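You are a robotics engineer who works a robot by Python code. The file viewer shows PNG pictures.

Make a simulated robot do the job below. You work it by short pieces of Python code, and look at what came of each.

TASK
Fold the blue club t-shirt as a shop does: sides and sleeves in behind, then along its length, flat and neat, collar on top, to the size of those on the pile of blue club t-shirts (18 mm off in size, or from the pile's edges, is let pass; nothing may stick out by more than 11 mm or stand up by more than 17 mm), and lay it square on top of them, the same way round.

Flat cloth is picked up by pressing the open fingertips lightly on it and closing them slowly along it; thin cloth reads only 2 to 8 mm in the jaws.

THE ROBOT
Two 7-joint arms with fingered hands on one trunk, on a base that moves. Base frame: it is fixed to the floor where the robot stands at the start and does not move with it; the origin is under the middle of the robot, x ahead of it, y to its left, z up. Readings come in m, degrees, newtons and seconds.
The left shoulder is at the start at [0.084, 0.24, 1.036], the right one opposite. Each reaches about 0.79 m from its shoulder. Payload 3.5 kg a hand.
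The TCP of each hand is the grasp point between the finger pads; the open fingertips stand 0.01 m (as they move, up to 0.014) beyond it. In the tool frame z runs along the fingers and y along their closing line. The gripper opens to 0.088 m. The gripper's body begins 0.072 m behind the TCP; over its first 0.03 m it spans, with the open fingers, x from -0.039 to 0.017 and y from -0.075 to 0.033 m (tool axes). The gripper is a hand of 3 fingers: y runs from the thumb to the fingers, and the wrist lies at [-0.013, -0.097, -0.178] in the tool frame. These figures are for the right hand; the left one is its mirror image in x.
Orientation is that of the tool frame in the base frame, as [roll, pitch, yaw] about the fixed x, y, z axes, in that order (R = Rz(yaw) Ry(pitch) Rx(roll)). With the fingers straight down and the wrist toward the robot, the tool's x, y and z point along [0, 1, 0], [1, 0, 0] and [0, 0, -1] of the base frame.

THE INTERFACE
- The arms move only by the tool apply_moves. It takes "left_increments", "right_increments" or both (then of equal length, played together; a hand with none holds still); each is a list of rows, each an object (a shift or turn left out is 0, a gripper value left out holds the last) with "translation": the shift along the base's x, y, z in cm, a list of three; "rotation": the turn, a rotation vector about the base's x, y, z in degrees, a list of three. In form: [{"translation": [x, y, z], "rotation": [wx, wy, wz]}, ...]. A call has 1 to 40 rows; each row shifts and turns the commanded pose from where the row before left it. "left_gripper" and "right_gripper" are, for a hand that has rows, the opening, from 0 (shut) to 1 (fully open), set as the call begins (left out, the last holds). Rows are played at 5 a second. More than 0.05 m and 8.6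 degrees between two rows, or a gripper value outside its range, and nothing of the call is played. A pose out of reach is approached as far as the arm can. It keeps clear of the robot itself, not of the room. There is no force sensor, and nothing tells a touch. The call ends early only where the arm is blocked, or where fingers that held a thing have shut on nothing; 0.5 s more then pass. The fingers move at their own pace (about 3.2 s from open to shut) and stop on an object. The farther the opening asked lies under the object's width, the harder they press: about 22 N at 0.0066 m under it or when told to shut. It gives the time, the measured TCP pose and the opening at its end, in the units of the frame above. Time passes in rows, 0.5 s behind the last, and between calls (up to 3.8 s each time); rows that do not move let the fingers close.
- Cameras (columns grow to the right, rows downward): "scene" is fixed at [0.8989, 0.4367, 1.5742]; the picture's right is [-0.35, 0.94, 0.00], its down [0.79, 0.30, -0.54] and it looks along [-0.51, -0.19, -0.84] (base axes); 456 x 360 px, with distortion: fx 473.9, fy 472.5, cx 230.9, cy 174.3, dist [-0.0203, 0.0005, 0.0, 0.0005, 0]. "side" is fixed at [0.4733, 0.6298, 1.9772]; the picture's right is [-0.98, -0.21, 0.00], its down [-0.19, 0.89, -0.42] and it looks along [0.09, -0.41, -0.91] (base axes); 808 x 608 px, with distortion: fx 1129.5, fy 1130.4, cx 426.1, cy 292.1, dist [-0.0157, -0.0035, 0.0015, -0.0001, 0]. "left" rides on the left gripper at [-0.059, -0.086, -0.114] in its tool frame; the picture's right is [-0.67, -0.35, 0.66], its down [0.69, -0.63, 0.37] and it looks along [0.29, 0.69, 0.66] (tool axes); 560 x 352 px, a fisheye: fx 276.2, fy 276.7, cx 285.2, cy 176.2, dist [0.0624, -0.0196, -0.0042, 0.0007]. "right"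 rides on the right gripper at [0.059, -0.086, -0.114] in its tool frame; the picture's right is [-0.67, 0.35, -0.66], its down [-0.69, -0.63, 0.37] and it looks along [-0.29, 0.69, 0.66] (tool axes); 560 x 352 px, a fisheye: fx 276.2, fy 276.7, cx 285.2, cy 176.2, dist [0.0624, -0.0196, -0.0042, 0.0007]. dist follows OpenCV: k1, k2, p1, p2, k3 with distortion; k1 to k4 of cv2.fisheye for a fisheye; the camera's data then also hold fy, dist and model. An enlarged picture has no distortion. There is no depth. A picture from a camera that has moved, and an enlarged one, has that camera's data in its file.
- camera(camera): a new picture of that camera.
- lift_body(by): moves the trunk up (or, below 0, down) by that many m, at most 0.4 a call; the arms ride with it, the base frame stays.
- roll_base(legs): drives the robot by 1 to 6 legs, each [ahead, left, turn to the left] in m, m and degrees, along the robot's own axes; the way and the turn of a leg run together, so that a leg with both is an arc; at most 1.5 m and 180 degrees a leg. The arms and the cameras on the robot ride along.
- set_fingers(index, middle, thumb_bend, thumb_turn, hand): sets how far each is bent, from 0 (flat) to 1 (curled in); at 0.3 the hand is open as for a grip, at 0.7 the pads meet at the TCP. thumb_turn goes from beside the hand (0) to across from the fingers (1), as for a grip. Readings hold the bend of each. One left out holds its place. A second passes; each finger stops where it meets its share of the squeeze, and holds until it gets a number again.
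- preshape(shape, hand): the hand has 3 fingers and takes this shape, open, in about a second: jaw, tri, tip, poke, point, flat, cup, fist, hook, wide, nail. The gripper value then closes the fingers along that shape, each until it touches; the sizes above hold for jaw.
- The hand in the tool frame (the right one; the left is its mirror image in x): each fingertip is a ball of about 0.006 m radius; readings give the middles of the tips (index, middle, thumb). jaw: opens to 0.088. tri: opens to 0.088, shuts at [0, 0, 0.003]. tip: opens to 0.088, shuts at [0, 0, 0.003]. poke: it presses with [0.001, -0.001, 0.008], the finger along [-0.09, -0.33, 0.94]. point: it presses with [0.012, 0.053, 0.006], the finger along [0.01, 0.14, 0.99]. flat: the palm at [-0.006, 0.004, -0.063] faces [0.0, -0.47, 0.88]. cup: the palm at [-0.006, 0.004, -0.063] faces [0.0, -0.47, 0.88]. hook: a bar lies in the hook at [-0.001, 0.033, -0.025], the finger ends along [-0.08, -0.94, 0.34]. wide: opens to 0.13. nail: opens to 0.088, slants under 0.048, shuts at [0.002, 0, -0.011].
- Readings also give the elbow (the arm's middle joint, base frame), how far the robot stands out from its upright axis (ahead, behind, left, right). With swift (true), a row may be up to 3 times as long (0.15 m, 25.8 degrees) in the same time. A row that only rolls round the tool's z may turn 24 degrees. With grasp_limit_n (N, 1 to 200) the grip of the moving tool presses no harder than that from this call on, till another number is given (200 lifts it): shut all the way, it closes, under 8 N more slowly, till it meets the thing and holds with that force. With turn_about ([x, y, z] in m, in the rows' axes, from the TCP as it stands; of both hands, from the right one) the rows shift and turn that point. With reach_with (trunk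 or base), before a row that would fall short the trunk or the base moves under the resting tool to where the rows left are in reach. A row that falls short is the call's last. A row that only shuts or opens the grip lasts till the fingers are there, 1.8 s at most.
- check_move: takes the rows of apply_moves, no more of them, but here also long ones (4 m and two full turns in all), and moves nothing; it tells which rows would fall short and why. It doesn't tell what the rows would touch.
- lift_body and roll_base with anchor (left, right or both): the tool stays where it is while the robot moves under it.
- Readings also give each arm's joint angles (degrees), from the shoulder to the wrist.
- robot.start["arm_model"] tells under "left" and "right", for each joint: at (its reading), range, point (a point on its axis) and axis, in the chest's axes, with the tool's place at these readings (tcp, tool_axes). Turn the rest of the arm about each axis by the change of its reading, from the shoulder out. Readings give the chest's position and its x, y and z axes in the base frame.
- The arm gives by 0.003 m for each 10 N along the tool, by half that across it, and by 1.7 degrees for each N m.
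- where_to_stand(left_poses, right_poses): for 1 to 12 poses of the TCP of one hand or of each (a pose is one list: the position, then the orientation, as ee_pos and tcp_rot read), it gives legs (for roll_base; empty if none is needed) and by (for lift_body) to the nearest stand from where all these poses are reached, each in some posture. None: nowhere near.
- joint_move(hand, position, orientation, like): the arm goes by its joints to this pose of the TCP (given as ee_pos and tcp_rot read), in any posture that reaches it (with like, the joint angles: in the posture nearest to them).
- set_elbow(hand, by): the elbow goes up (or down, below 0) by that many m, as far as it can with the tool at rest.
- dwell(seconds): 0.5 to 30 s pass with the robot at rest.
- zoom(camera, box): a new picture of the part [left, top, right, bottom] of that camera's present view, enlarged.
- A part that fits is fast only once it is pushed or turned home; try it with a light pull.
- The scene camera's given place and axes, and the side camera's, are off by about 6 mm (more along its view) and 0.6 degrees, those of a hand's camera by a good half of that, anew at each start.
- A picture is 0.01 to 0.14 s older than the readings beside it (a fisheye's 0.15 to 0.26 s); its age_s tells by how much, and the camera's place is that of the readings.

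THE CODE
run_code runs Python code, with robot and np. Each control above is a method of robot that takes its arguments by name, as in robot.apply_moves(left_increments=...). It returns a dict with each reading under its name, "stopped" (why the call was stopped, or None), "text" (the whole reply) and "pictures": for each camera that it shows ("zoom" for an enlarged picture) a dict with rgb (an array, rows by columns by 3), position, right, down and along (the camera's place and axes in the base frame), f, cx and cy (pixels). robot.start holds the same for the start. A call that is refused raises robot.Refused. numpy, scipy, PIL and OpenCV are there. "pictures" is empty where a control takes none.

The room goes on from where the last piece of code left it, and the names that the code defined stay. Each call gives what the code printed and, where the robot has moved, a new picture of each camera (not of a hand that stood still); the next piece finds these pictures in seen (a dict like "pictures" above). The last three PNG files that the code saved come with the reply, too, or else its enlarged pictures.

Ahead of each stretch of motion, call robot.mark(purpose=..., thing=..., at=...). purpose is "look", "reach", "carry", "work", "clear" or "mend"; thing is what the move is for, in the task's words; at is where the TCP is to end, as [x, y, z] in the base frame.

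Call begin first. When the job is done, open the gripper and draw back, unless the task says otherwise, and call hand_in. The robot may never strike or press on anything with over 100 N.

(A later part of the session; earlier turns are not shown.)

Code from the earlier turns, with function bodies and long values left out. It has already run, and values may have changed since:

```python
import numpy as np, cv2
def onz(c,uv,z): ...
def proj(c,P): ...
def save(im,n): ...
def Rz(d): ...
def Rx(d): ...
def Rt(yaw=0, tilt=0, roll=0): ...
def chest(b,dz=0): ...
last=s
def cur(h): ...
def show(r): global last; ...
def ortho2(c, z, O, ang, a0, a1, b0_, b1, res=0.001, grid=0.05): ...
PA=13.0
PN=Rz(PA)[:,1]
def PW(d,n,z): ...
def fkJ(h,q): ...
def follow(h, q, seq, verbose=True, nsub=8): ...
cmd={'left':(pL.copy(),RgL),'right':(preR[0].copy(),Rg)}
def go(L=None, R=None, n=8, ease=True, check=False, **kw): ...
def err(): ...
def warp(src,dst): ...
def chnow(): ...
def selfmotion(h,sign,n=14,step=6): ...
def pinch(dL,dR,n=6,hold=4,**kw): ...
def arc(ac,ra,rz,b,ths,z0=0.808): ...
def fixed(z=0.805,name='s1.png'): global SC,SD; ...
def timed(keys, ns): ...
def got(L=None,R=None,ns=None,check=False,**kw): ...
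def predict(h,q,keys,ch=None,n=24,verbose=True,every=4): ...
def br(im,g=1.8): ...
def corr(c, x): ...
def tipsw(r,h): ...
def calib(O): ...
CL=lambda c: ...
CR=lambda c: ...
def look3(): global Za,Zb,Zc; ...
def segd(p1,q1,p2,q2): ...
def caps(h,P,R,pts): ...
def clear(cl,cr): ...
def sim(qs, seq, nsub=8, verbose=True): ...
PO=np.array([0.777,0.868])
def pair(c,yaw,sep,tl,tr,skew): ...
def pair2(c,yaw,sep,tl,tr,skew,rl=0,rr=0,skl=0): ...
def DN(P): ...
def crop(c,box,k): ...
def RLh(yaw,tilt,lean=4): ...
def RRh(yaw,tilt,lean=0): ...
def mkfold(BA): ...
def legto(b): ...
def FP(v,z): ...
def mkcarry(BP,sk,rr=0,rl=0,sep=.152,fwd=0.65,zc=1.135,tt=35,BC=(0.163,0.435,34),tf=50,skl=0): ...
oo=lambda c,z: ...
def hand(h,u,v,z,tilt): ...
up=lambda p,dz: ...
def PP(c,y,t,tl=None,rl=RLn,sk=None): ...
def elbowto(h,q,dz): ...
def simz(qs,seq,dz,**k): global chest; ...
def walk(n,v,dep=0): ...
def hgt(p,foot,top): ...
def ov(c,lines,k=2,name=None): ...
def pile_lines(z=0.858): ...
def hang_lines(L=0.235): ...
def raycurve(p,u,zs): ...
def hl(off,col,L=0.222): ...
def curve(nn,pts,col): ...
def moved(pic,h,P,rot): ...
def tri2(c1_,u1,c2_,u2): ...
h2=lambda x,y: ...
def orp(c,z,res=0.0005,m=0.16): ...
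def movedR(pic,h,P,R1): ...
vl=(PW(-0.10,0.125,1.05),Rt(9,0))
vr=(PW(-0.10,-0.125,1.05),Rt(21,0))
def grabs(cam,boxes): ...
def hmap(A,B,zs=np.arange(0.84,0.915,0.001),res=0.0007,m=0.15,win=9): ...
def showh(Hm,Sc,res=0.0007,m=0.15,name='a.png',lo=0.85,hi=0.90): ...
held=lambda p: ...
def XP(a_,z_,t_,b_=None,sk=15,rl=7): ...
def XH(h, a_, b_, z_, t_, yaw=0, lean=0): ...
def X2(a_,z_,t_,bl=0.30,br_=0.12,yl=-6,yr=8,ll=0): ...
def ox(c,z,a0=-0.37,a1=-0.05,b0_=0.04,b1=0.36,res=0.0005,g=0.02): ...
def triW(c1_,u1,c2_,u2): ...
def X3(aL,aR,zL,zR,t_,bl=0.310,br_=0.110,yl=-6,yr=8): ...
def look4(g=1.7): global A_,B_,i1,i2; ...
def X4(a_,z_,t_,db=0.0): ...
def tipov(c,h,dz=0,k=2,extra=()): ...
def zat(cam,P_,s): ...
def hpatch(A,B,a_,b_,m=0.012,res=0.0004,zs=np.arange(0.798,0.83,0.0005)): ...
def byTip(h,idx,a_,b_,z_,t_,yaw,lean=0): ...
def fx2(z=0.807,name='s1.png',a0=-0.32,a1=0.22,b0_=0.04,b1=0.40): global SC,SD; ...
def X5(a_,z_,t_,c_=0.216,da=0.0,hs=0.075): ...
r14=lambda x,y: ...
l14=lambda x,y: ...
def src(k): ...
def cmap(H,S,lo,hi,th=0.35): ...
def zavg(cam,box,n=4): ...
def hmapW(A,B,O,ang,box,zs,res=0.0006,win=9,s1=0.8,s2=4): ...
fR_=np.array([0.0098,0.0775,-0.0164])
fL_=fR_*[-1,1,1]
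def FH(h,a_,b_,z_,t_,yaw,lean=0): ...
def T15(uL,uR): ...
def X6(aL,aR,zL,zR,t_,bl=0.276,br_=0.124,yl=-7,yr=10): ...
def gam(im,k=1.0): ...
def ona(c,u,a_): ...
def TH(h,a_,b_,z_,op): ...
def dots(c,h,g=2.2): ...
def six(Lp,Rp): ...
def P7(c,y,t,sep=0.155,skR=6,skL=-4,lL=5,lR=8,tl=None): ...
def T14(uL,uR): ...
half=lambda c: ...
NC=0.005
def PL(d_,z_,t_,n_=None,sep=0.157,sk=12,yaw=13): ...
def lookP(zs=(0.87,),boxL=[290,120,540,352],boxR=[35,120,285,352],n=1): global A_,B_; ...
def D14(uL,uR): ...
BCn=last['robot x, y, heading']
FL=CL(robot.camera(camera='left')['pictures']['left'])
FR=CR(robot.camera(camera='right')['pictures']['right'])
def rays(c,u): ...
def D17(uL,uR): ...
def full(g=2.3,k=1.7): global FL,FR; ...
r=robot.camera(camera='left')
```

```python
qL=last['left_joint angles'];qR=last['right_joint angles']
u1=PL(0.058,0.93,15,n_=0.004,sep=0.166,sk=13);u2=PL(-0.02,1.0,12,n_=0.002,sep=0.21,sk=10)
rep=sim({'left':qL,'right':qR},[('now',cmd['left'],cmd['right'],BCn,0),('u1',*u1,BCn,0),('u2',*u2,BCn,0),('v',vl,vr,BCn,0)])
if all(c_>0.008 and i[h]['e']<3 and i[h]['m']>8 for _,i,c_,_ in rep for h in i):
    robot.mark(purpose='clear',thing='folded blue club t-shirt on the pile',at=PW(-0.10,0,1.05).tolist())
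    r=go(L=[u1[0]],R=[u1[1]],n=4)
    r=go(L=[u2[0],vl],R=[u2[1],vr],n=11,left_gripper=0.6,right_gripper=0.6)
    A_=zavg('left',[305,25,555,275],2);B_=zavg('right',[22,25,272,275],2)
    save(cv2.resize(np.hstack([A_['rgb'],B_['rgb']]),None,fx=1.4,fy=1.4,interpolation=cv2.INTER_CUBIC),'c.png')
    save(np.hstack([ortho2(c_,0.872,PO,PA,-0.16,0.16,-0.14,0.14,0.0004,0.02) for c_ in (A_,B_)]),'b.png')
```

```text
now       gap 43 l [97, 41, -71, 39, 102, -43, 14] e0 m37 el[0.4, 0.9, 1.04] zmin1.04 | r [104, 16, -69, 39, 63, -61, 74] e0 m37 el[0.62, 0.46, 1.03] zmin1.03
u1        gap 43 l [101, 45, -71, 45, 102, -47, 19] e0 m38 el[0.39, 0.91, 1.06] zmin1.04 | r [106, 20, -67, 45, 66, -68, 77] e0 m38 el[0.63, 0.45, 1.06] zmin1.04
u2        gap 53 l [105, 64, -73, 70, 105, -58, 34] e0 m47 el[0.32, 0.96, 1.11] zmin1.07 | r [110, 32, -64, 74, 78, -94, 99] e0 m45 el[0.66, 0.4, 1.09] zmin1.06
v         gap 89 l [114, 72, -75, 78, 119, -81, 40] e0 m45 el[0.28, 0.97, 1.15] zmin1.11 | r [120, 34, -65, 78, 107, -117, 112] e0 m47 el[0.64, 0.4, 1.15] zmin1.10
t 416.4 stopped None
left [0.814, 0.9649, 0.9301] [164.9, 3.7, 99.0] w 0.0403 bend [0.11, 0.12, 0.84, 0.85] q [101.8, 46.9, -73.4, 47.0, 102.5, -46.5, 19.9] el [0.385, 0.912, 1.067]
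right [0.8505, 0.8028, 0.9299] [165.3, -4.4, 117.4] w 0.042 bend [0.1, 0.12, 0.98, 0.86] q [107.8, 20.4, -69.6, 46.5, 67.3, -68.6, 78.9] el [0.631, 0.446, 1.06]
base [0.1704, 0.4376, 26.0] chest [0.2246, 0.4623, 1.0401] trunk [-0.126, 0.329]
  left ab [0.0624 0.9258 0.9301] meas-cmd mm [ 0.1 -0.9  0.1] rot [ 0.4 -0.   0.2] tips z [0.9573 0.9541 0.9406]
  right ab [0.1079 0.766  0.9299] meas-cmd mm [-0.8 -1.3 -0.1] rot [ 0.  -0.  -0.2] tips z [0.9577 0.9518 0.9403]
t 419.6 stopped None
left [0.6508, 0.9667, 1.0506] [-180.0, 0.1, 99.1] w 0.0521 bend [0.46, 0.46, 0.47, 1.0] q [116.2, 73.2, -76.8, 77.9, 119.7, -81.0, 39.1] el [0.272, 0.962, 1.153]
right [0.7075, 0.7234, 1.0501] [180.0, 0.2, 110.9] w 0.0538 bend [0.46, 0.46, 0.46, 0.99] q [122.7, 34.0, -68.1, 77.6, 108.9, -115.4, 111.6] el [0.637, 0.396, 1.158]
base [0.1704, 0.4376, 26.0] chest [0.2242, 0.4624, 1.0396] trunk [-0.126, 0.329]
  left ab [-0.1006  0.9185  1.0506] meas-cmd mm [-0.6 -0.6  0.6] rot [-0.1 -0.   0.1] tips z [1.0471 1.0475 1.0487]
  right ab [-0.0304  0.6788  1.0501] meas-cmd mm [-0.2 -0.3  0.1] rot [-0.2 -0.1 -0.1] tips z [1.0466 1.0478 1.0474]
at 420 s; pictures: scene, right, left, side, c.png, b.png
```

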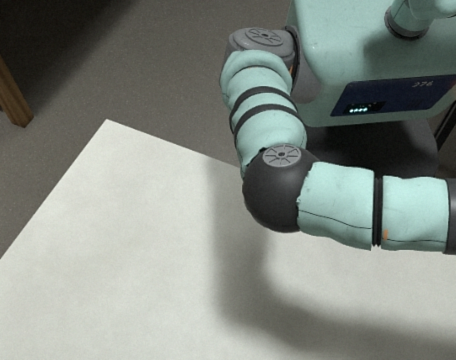

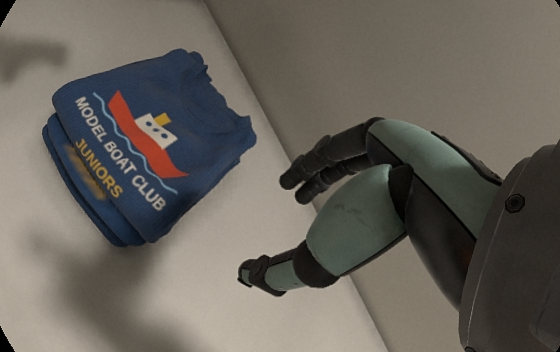

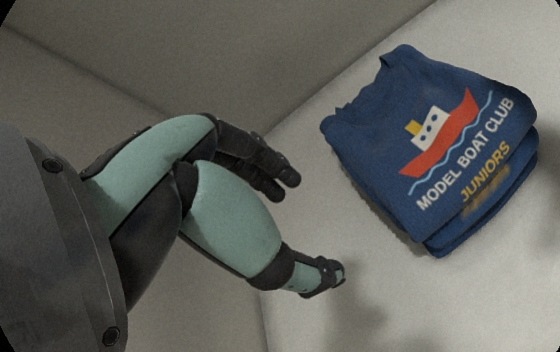

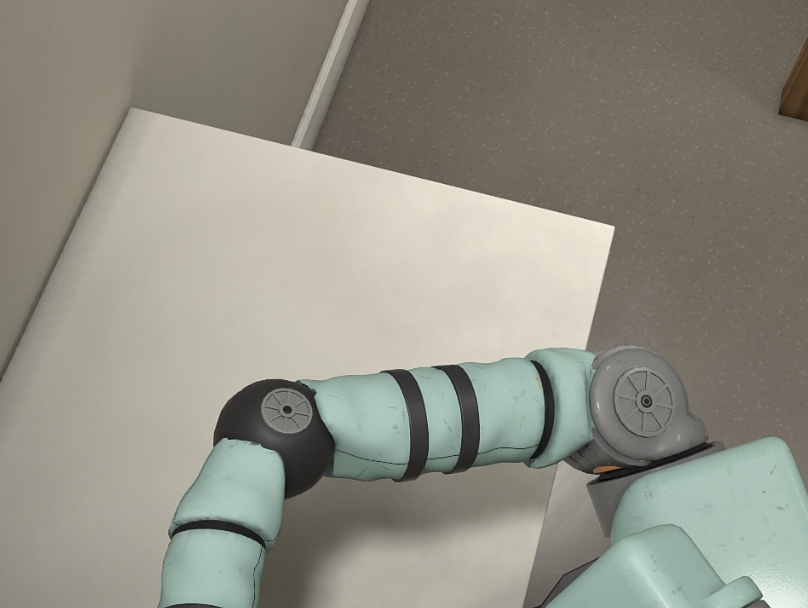

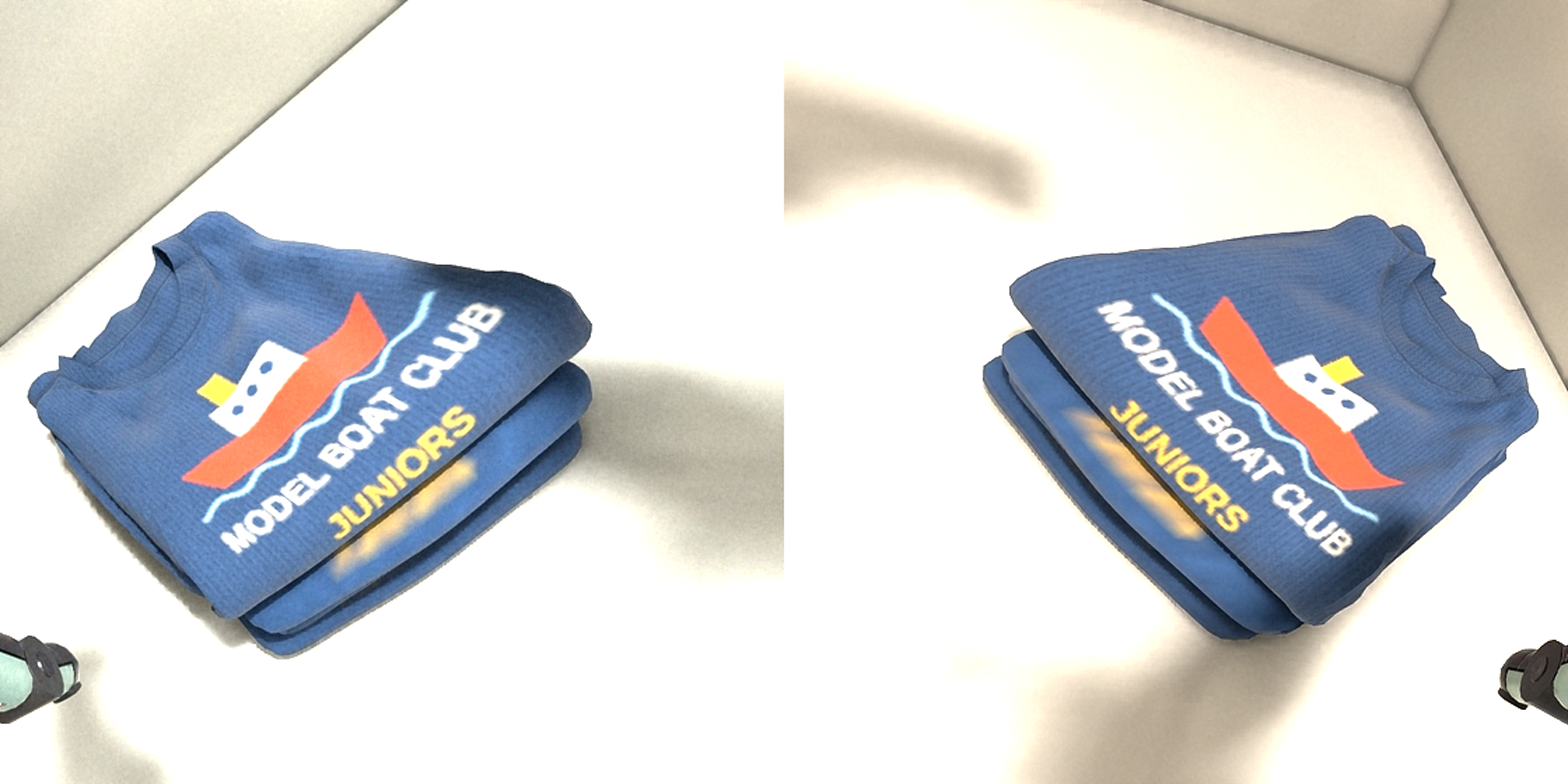

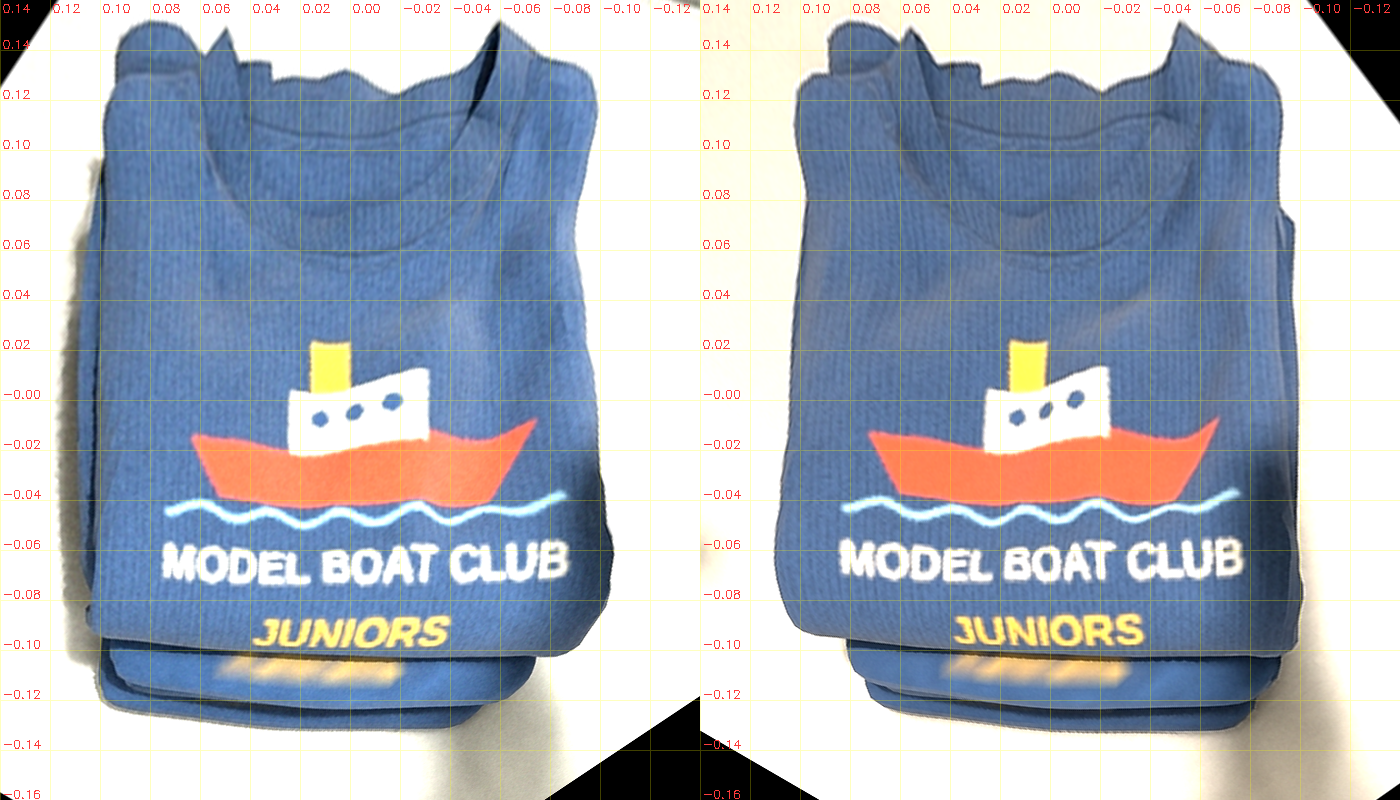

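```python
def zP(cam,P_,s,n=4):
    base={'left':CL,'right':CR}[cam](robot.camera(camera=cam)['pictures'][cam]);u_=proj(base,P_)[0];H_,W_=base['rgb'].shape[:2]
    x0=int(np.clip(u_[0]-s/2,0,W_-s));y0=int(np.clip(u_[1]-s/2,0,H_-s));return zavg(cam,[x0,y0,x0+s,y0+s],n)
E1=zP('left',PW(0.11,0.06,0.875),60);E2=zP('right',PW(0.11,0.06,0.875),60);E3=zP('left',PW(0.11,-0.06,0.875),60);E4=zP('right',PW(0.11,-0.06,0.875),60)
save(br(np.vstack([np.hstack([E1['rgb'],E2['rgb']]),np.hstack([E3['rgb'],E4['rgb']])]),1.3),'a.png')
print(DN(E1['position']),DN(E2['position']))
```

```text
[[-0.1892  0.0779  1.1627]] [[-0.1946 -0.0801  1.1613]]
at 420 s; pictures: a.png
```

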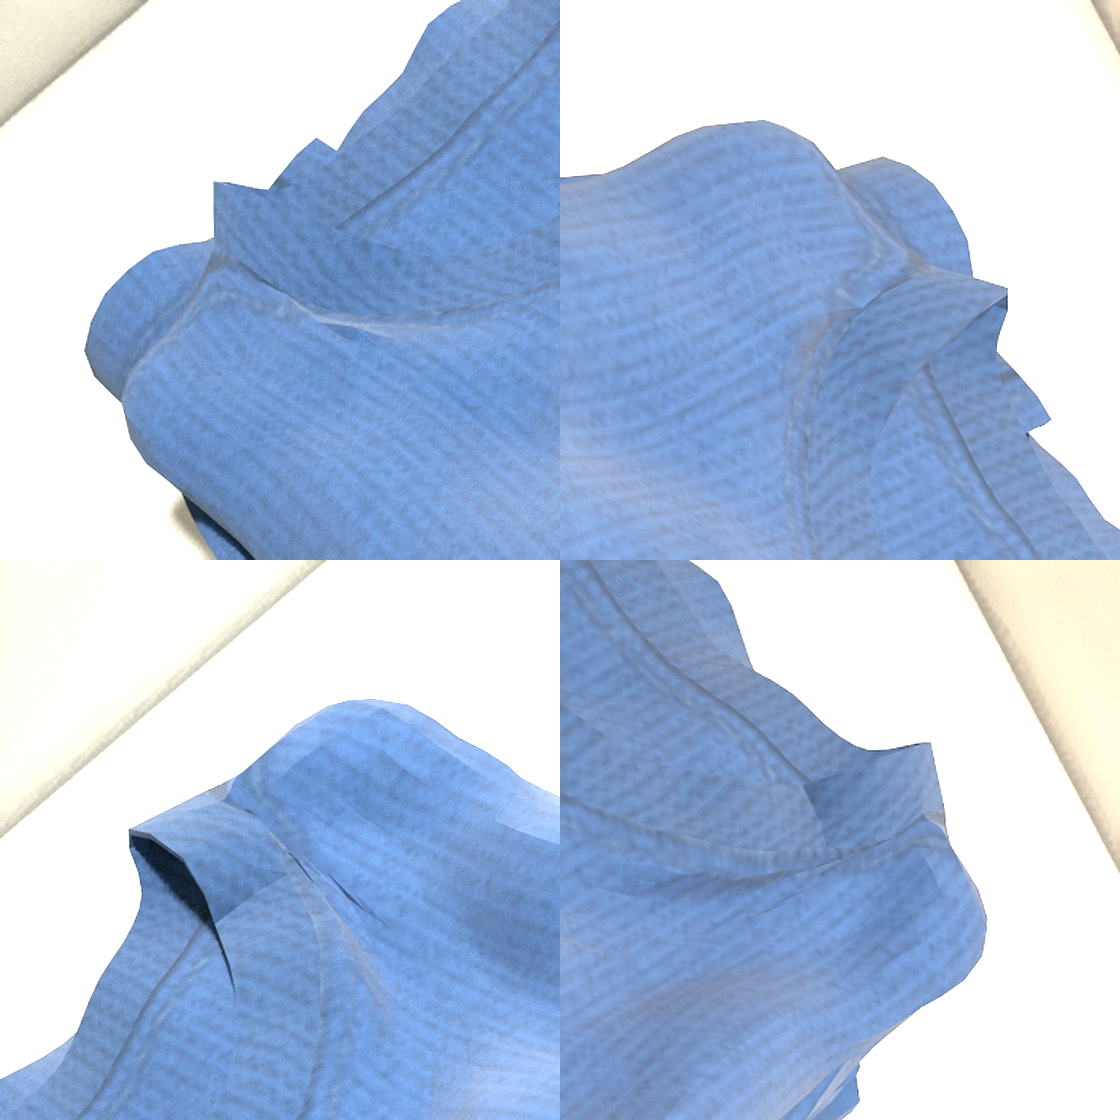

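```python
for nm,u1,u2 in [('L tip',(214,182),(447,290)),('flap corner',(317,138),(491,419)),('hem corner L',(86,348),(323,157)),('hem corner mid',(125,275),(375,192)),('L shoulder',(124,400),(205,121)),('L neck root',(213,262),(352,262)),('seam',(340,228),(366,366))]:
    print(nm,tri2(E1,u1,E2,u2))
for nm,u1,u2 in [('R tip',(130,271),(370,183)),('R neck root',(228,232),(381,255)),('R shoulder',(375,140),(420,400))]:
    print(nm,tri2(E3,u1,E4,u2))
for nm,u1,u2 in [('funnel TL',(201,391),(1343,355)),('cabin TR',(274,341),(1377,403)),('cabin TL',(211,414),(1303,355)),('port3',(266,368),(1350,404)),('port2',(252,388),(1330,394)),('port1',(238,408),(1311,378)),('hull L',(182,478),(1228,296)),('hull R',(361,291),(1404,483)),('hull bl',(203,488),(1201,332)),('wave L',(204,520),(1154,294)),('wave R',(433,292),(1377,520)),('M',(238,552),(1099,314)),('B',(497,316),(1350,550)),('J',(335,537),(1114,414)),('S',(470,418),(1243,528))]:
    print(nm,D14(u1,u2))
Hh,Sc=hmapW(A_,B_,PO,PA,(-0.14,0.16,-0.12,0.12),np.arange(0.845,0.905,0.001),res=0.0006,win=8)
im=cmap(Hh,Sc,0.85,0.90,0.3);save(np.hstack([im,cv2.resize(ortho2(A_,0.88,PO,PA,-0.14,0.16,-0.12,0.12,0.0006,0.02),im.shape[1::-1])]),'a.png')
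```

```text
L tip (array([0.1369, 0.0506, 0.8822]), np.float64(0.1))
flap corner (array([0.1417, 0.0302, 0.8654]), np.float64(0.3))
hem corner L (array([0.1503, 0.0914, 0.8671]), np.float64(0.1))
hem corner mid (array([0.1422, 0.0751, 0.8791]), np.float64(0.1))
L shoulder (array([0.11  , 0.0927, 0.8854]), np.float64(1.3))
L neck root (array([0.1225, 0.0624, 0.8806]), np.float64(1.1))
seam (array([0.1066, 0.043 , 0.8788]), np.float64(2.0))
R tip (array([ 0.1359, -0.0532,  0.8853]), np.float64(0.3))
R neck root (array([ 0.121 , -0.0659,  0.8872]), np.float64(2.4))
R shoulder (array([ 0.1111, -0.0923,  0.8819]), np.float64(0.2))
funnel TL (array([0.0167, 0.0152, 0.878 ]), np.float64(0.6))
cabin TR (array([-0.005 , -0.0237,  0.897 ]), np.float64(6.1))
cabin TL (array([-0.0037,  0.024 ,  0.8798]), np.float64(3.1))
port3 (array([-0.0065, -0.0134,  0.8821]), np.float64(1.9))
port2 (array([-0.007 , -0.0015,  0.8763]), np.float64(0.3))
port1 (array([-0.0087,  0.0117,  0.8749]), np.float64(0.3))
hull L (array([-0.0226,  0.0636,  0.8876]), np.float64(2.2))
hull R (array([-0.017 , -0.0682,  0.8862]), np.float64(1.3))
hull bl (array([-0.0324,  0.0597,  0.87  ]), np.float64(8.0))
wave L (array([-0.0523,  0.0735,  0.8894]), np.float64(0.5))
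wave R (array([-0.0477, -0.0754,  0.8909]), np.float64(1.1))
M (array([-0.0748,  0.0744,  0.8831]), np.float64(0.1))
B (array([-0.0696, -0.0786,  0.8831]), np.float64(7.4))
J (array([-0.0936,  0.0378,  0.8642]), np.float64(0.4))
S (array([-0.0924, -0.0382,  0.8699]), np.float64(3.2))
at 420 s; pictures: a.png
```

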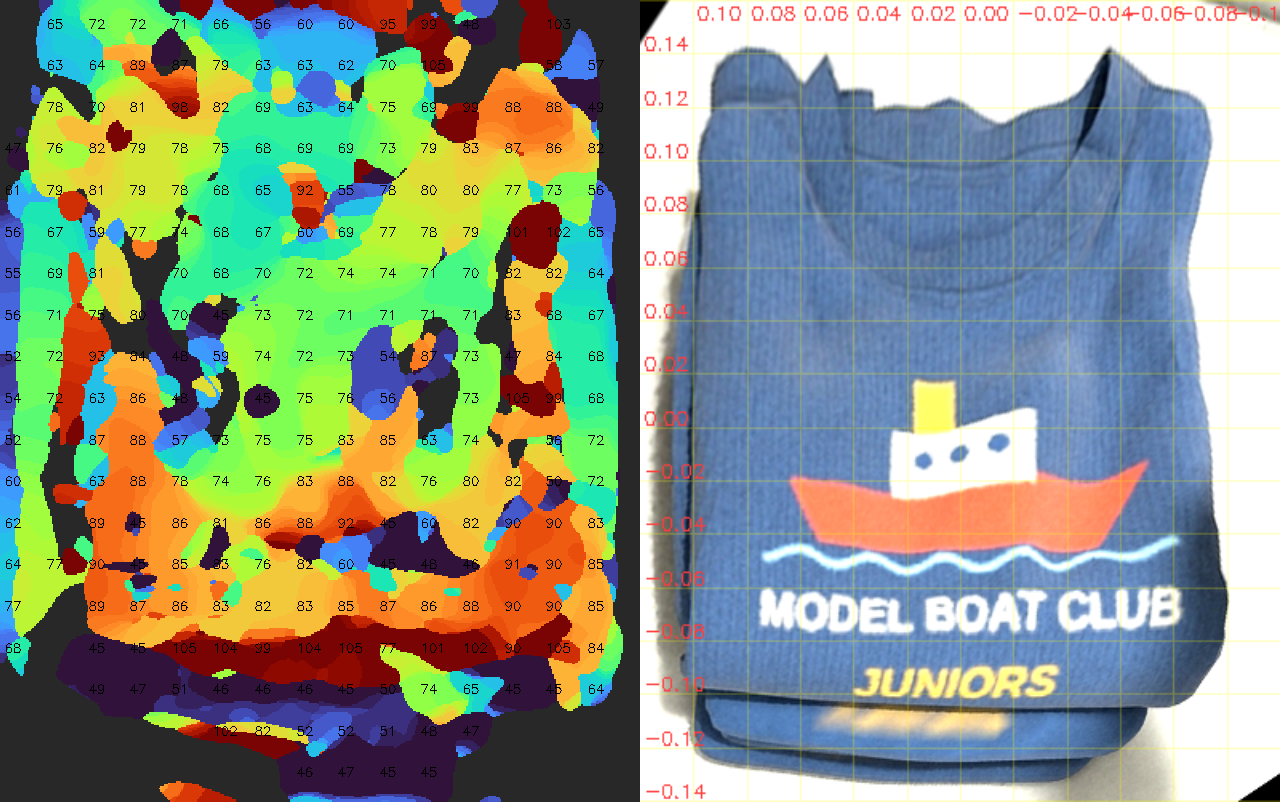

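```python
def FP(h,d_,n_,z_,t_,yaw,lean=0):
    R_=Rz(PA)@Rx(-lean if h=='left' else lean)@Rt(yaw,t_);return (PW(d_,n_,z_)-R_@(fL_ if h=='left' else fR_),R_)
qL=last['left_joint angles'];qR=last['right_joint angles'];BCn=last['robot x, y, heading']
def F2(d_,z_,t_=23): return FP('left',d_,0.054,z_,t_,-8),FP('right',d_,-0.052,z_,t_,17)
seq=[('now',cmd['left'],cmd['right'],BCn,0),('over',*F2(0.0,0.93,20),BCn,0),('press',*F2(0.005,0.872),BCn,0),('back',*F2(-0.04,0.872),BCn,0),('up',*F2(-0.04,0.93,20),BCn,0)]
rep=sim({'left':qL,'right':qR},seq)
for h,k_ in zip(('left','right'),F2(0.005,0.872)):
    sx=-1 if h=='left' else 1
    print(h,[(nm,np.round(DN(k_[0]+k_[1]@(np.array(p_)*[sx,1,1]))[0],3).tolist()) for nm,p_ in (('cam',[0.059,-0.086,-0.114]),('palm',[-0.006,0.004,-0.063]),('thenar',[0.01,-0.044,-0.075]),('wrist',[-0.013,-0.097,-0.178]),('thumb',[0.0334,0.0467,-0.0406]),('mid',[-0.0089,0.089,-0.016]))])
ch=chest(BCn);pts=fkJ('left',rep[3][1]['left']['q'])[3];print(np.round((ch[1]@pts.T).T+ch[0],3))
```

```text
now       gap 99 l [116, 72, -77, 78, 119, -80, 39] e0 m45 el[0.28, 0.97, 1.15] zmin1.15 | r [122, 34, -68, 78, 108, -115, 111] e0 m48 el[0.64, 0.4, 1.16] zmin1.16
over      gap 40 l [91, 72, -77, 97, 64, -38, 58] e0 m47 el[0.27, 0.99, 1.07] zmin1.07 | r [102, 29, -77, 87, 59, -90, 112] e0 m51 el[0.66, 0.41, 1.04] zmin1.04
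press     gap 40 l [81, 67, -73, 94, 46, -33, 66] e0 m47 el[0.27, 0.99, 1.02] zmin1.02 | r [97, 27, -81, 84, 47, -85, 116] e0 m50 el[0.65, 0.41, 1.01] zmin1.01
back      gap 40 l [75, 73, -69, 105, 41, -36, 73] e0 m39 el[0.23, 1.0, 1.02] zmin1.02 | r [95, 26, -81, 93, 49, -96, 123] e0 m49 el[0.65, 0.41, 1.0] zmin1.00
up        gap 40 l [87, 78, -73, 107, 60, -41, 64] e0 m37 el[0.23, 1.0, 1.07] zmin1.03 | r [101, 29, -75, 95, 61, -100, 119] e0 m49 el[0.66, 0.41, 1.04] zmin1.00
left [('cam', [-0.189, 0.032, 0.898]), ('palm', [-0.078, 0.082, 0.886]), ('thenar', [-0.128, 0.073, 0.878]), ('wrist', [-0.213, 0.108, 0.953]), ('thumb', [-0.036, 0.036, 0.882]), ('mid', [0.018, 0.071, 0.876])]
right [('cam', [-0.19, -0.06, 0.898]), ('palm', [-0.072, -0.092, 0.886]), ('thenar', [-0.124, -0.091, 0.878]), ('wrist', [-0.202, -0.139, 0.953]), ('thumb', [-0.038, -0.04, 0.882]), ('mid', [0.021, -0.067, 0.876])]
[[0.178 0.637 1.032]
 [0.171 0.704 1.04 ]
 [0.182 0.793 1.036]
 [0.235 0.999 1.02 ]
 [0.327 0.99  0.996]
 [0.501 0.915 0.952]
 [0.549 0.919 0.925]]
at 420 s; pictures: none, as the robot has not moved
```

```python
robot.mark(purpose='work',thing='press the blue club t-shirt flat and square it on the pile',at=F2(-0.035,0.872)[1][0].tolist())
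r=robot.set_elbow(hand='left',by=0.04);show(r)
r=robot.preshape(shape='flat',hand='left');r=robot.preshape(shape='flat',hand='right');show(r)
for h in cmd: cmd[h]=cur(h)
qL=last['left_joint angles'];qR=last['right_joint angles']
K=[F2(0.0,0.935,20),F2(0.005,0.874)]
rep=sim({'left':qL,'right':qR},[('now',cmd['left'],cmd['right'],BCn,0)]+[('k',*k_,BCn,0) for k_ in K])
if all(c_>0.008 and i[h]['e']<3 and i[h]['m']>8 for _,i,c_,_ in rep for h in i) and rep[-1][1]['left']['el'][2]>1.04:
    r=got(L=[k_[0] for k_ in K],R=[k_[1] for k_ in K],ns=[9,7])
    print(r['left_fingertips'],r['right_fingertips']);print(DN(tipsw(r,'left')),DN(tipsw(r,'right')))
    full();FL0,FR0=FL,FR
```

```text
t 420.7 stopped None
left [0.6518, 0.9664, 1.0505] [-180.0, 0.1, 99.1] w 0.0521 bend [0.46, 0.46, 0.47, 1.0] q [130.1, 73.3, -99.4, 77.8, 126.7, -70.0, 33.1] el [0.265, 0.948, 1.191]
right [0.7076, 0.7235, 1.0498] [180.0, 0.1, 111.0] w 0.0538 bend [0.46, 0.46, 0.46, 0.99] q [122.6, 34.0, -68.1, 77.6, 108.8, -115.3, 111.6] el [0.637, 0.396, 1.158]
base [0.1704, 0.4376, 26.0] chest [0.2241, 0.4623, 1.04] trunk [-0.126, 0.329]
t 422.5 stopped None
left [0.6516, 0.9663, 1.0506] [-180.0, 0.1, 99.1] w 0.0 bend [0.0, 0.0, 0.32, 0.0] q [130.0, 73.4, -99.3, 77.8, 126.6, -70.0, 33.2] el [0.265, 0.948, 1.19]
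right [0.7074, 0.7234, 1.0501] [179.9, 0.1, 110.9] w 0.0806 bend [0.06, 0.02, 0.33, 0.17] q [122.6, 34.0, -68.1, 77.6, 108.8, -115.3, 111.6] el [0.637, 0.396, 1.158]
base [0.1704, 0.4376, 26.0] chest [0.224, 0.4623, 1.0401] trunk [-0.126, 0.329]
now       gap 98 l [129, 73, -99, 78, 126, -69, 33] e0 m38 el[0.27, 0.95, 1.19] zmin1.19 | r [122, 35, -68, 78, 108, -115, 111] e0 m48 el[0.64, 0.4, 1.16] zmin1.16
k         gap 40 l [108, 72, -99, 97, 59, -29, 68] e0 m43 el[0.28, 0.98, 1.11] zmin1.11 | r [103, 29, -77, 87, 60, -90, 112] e0 m51 el[0.66, 0.41, 1.04] zmin1.04
k         gap 40 l [92, 68, -89, 94, 37, -27, 80] e0 m47 el[0.28, 0.99, 1.06] zmin1.06 | r [97, 27, -81, 84, 47, -85, 116] e0 m50 el[0.65, 0.41, 1.01] zmin1.01
t 426.2 stopped None
left [0.7034, 0.9262, 0.8282] [157.1, -0.1, 95.1] w 0.0 bend [0.0, 0.0, 0.32, 0.0] q [91.7, 69.6, -87.8, 95.1, 38.6, -27.8, 78.0] el [0.277, 0.981, 1.055]
right [0.7419, 0.7771, 0.828] [157.0, 0.1, 120.2] w 0.0 bend [0.0, 0.0, 0.7, 0.0] q [97.2, 26.4, -80.8, 84.5, 47.5, -85.9, 115.6] el [0.6519, 0.404, 1.006]
base [0.1704, 0.4376, 26.0] chest [0.2241, 0.4624, 1.0397] trunk [-0.126, 0.329]
  left ab [-0.0459  0.881   0.8282] meas-cmd mm [-0.8  0.4 -0.4] rot [0.1 0.1 0.1] tips z [0.8774 0.8778 0.8837]
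  right ab [0.0009 0.7343 0.828 ] meas-cmd mm [-0.3 -0.4 -0.6] rot [-0.1 -0.1  0.2] tips z [0.8783 0.8773 0.8816]
[[-0.0099, 0.0806, -0.0194], [0.0093, 0.0895, -0.016], [-0.0338, 0.048, -0.04]] [[0.0099, 0.0808, -0.0204], [-0.0087, 0.0883, -0.0161], [0.0339, 0.0471, -0.0383]]
[[ 0.0061  0.0542  0.8774]
 [ 0.0181  0.0719  0.8778]
 [-0.0349  0.0358  0.8837]] [[ 0.0058 -0.0515  0.8783]
 [ 0.0195 -0.0667  0.8773]
 [-0.0376 -0.0398  0.8816]]
at 427 s; pictures: scene, right, left, side, c.png
```

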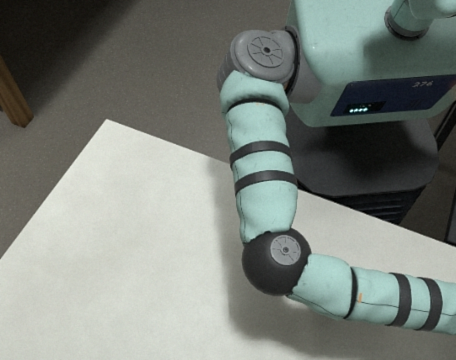

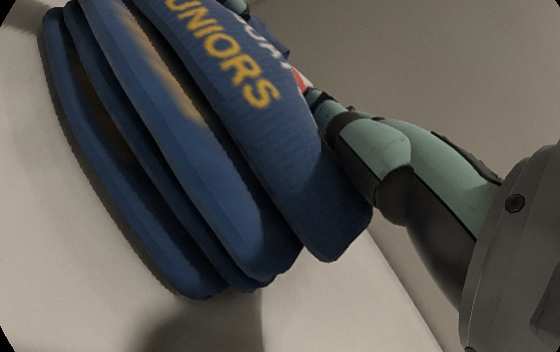

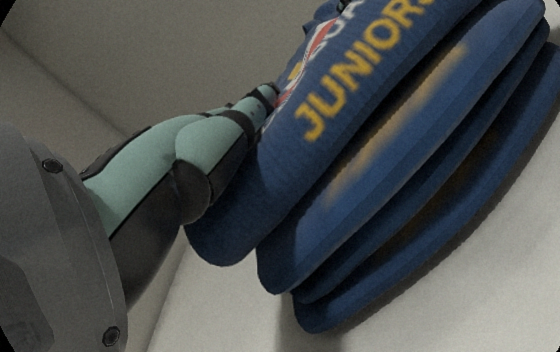

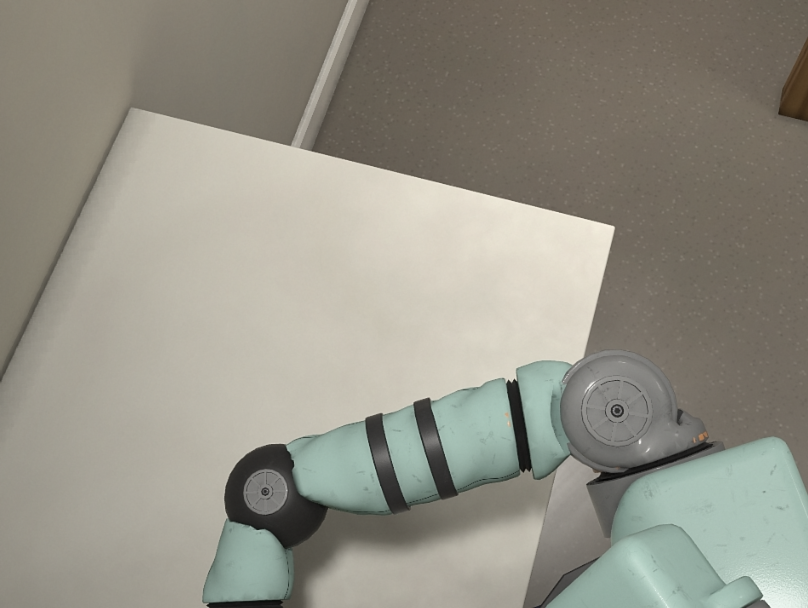

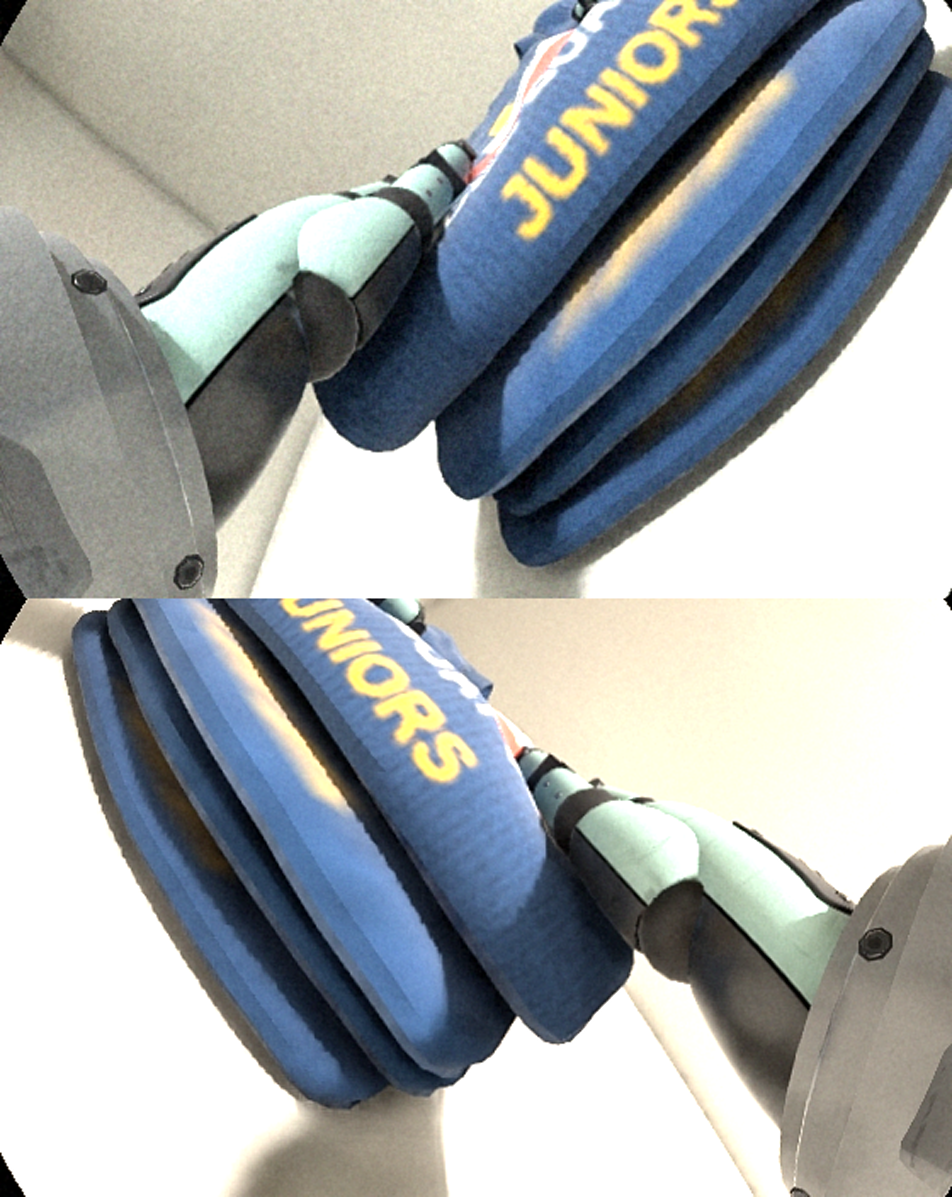

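```python
k_=F2(-0.005,0.8735)
r=go(L=[k_[0]],R=[k_[1]],n=4);print(DN(tipsw(r,'left')),DN(tipsw(r,'right')))
full()
def dif(a,b):
    g=lambda x:np.clip(x['rgb'].astype(float).mean(2)*3.2,0,255);return np.dstack([g(a),g(b),g(b)]).astype(np.uint8)
save(cv2.resize(np.vstack([dif(FL0,FL),dif(FR0,FR)]),None,fx=1.7,fy=1.7,interpolation=cv2.INTER_CUBIC),'a.png')
def front(c,d_,res=0.0003):
    N,Z=np.meshgrid(np.arange(0.12,-0.12,-res),np.arange(0.90,0.795,-res));P_=PW(d_,0,0)+N[...,None]*PN+Z[...,None]*np.array([0,0,1.]);uv=proj(c,P_.reshape(-1,3)).astype(np.float32)
    return cv2.remap(c['rgb'],uv[:,0].reshape(N.shape),uv[:,1].reshape(N.shape),cv2.INTER_CUBIC)
save(br(np.vstack([np.hstack([front(FL0,-0.12),front(FR0,-0.12)]),np.hstack([front(FL,-0.12),front(FR,-0.12)])]),2.4),'b.png')
```

```text
t 427.8 stopped None
left [0.6948, 0.9234, 0.8281] [157.0, -0.2, 95.2] w 0.0 bend [0.0, 0.0, 0.32, 0.0] q [90.5, 71.0, -86.6, 97.6, 37.5, -29.1, 79.2] el [0.269, 0.984, 1.054]
right [0.7329, 0.7745, 0.8278] [157.0, 0.1, 120.1] w 0.0 bend [0.0, 0.0, 0.7, 0.0] q [96.8, 26.4, -80.4, 86.5, 47.9, -88.3, 117.1] el [0.652, 0.403, 1.004]
base [0.1704, 0.4376, 26.0] chest [0.2241, 0.4623, 1.0397] trunk [-0.126, 0.329]
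  left ab [-0.0543  0.8777  0.8281] meas-cmd mm [ 0.4 -0.2 -0. ] rot [0.2 0.  0.2] tips z [0.8774 0.8778 0.8836]
  right ab [-0.0079  0.7312  0.8278] meas-cmd mm [ 0.4 -0.8 -0.3] rot [-0.1 -0.1  0.1] tips z [0.8781 0.8771 0.8814]
[[-0.003   0.0535  0.8774]
 [ 0.009   0.0712  0.8778]
 [-0.044   0.0349  0.8836]] [[-0.0035 -0.0521  0.8781]
 [ 0.0102 -0.0674  0.8771]
 [-0.0469 -0.0403  0.8814]]
at 428 s; pictures: scene, right, left, side, c.png, a.png, b.png
```

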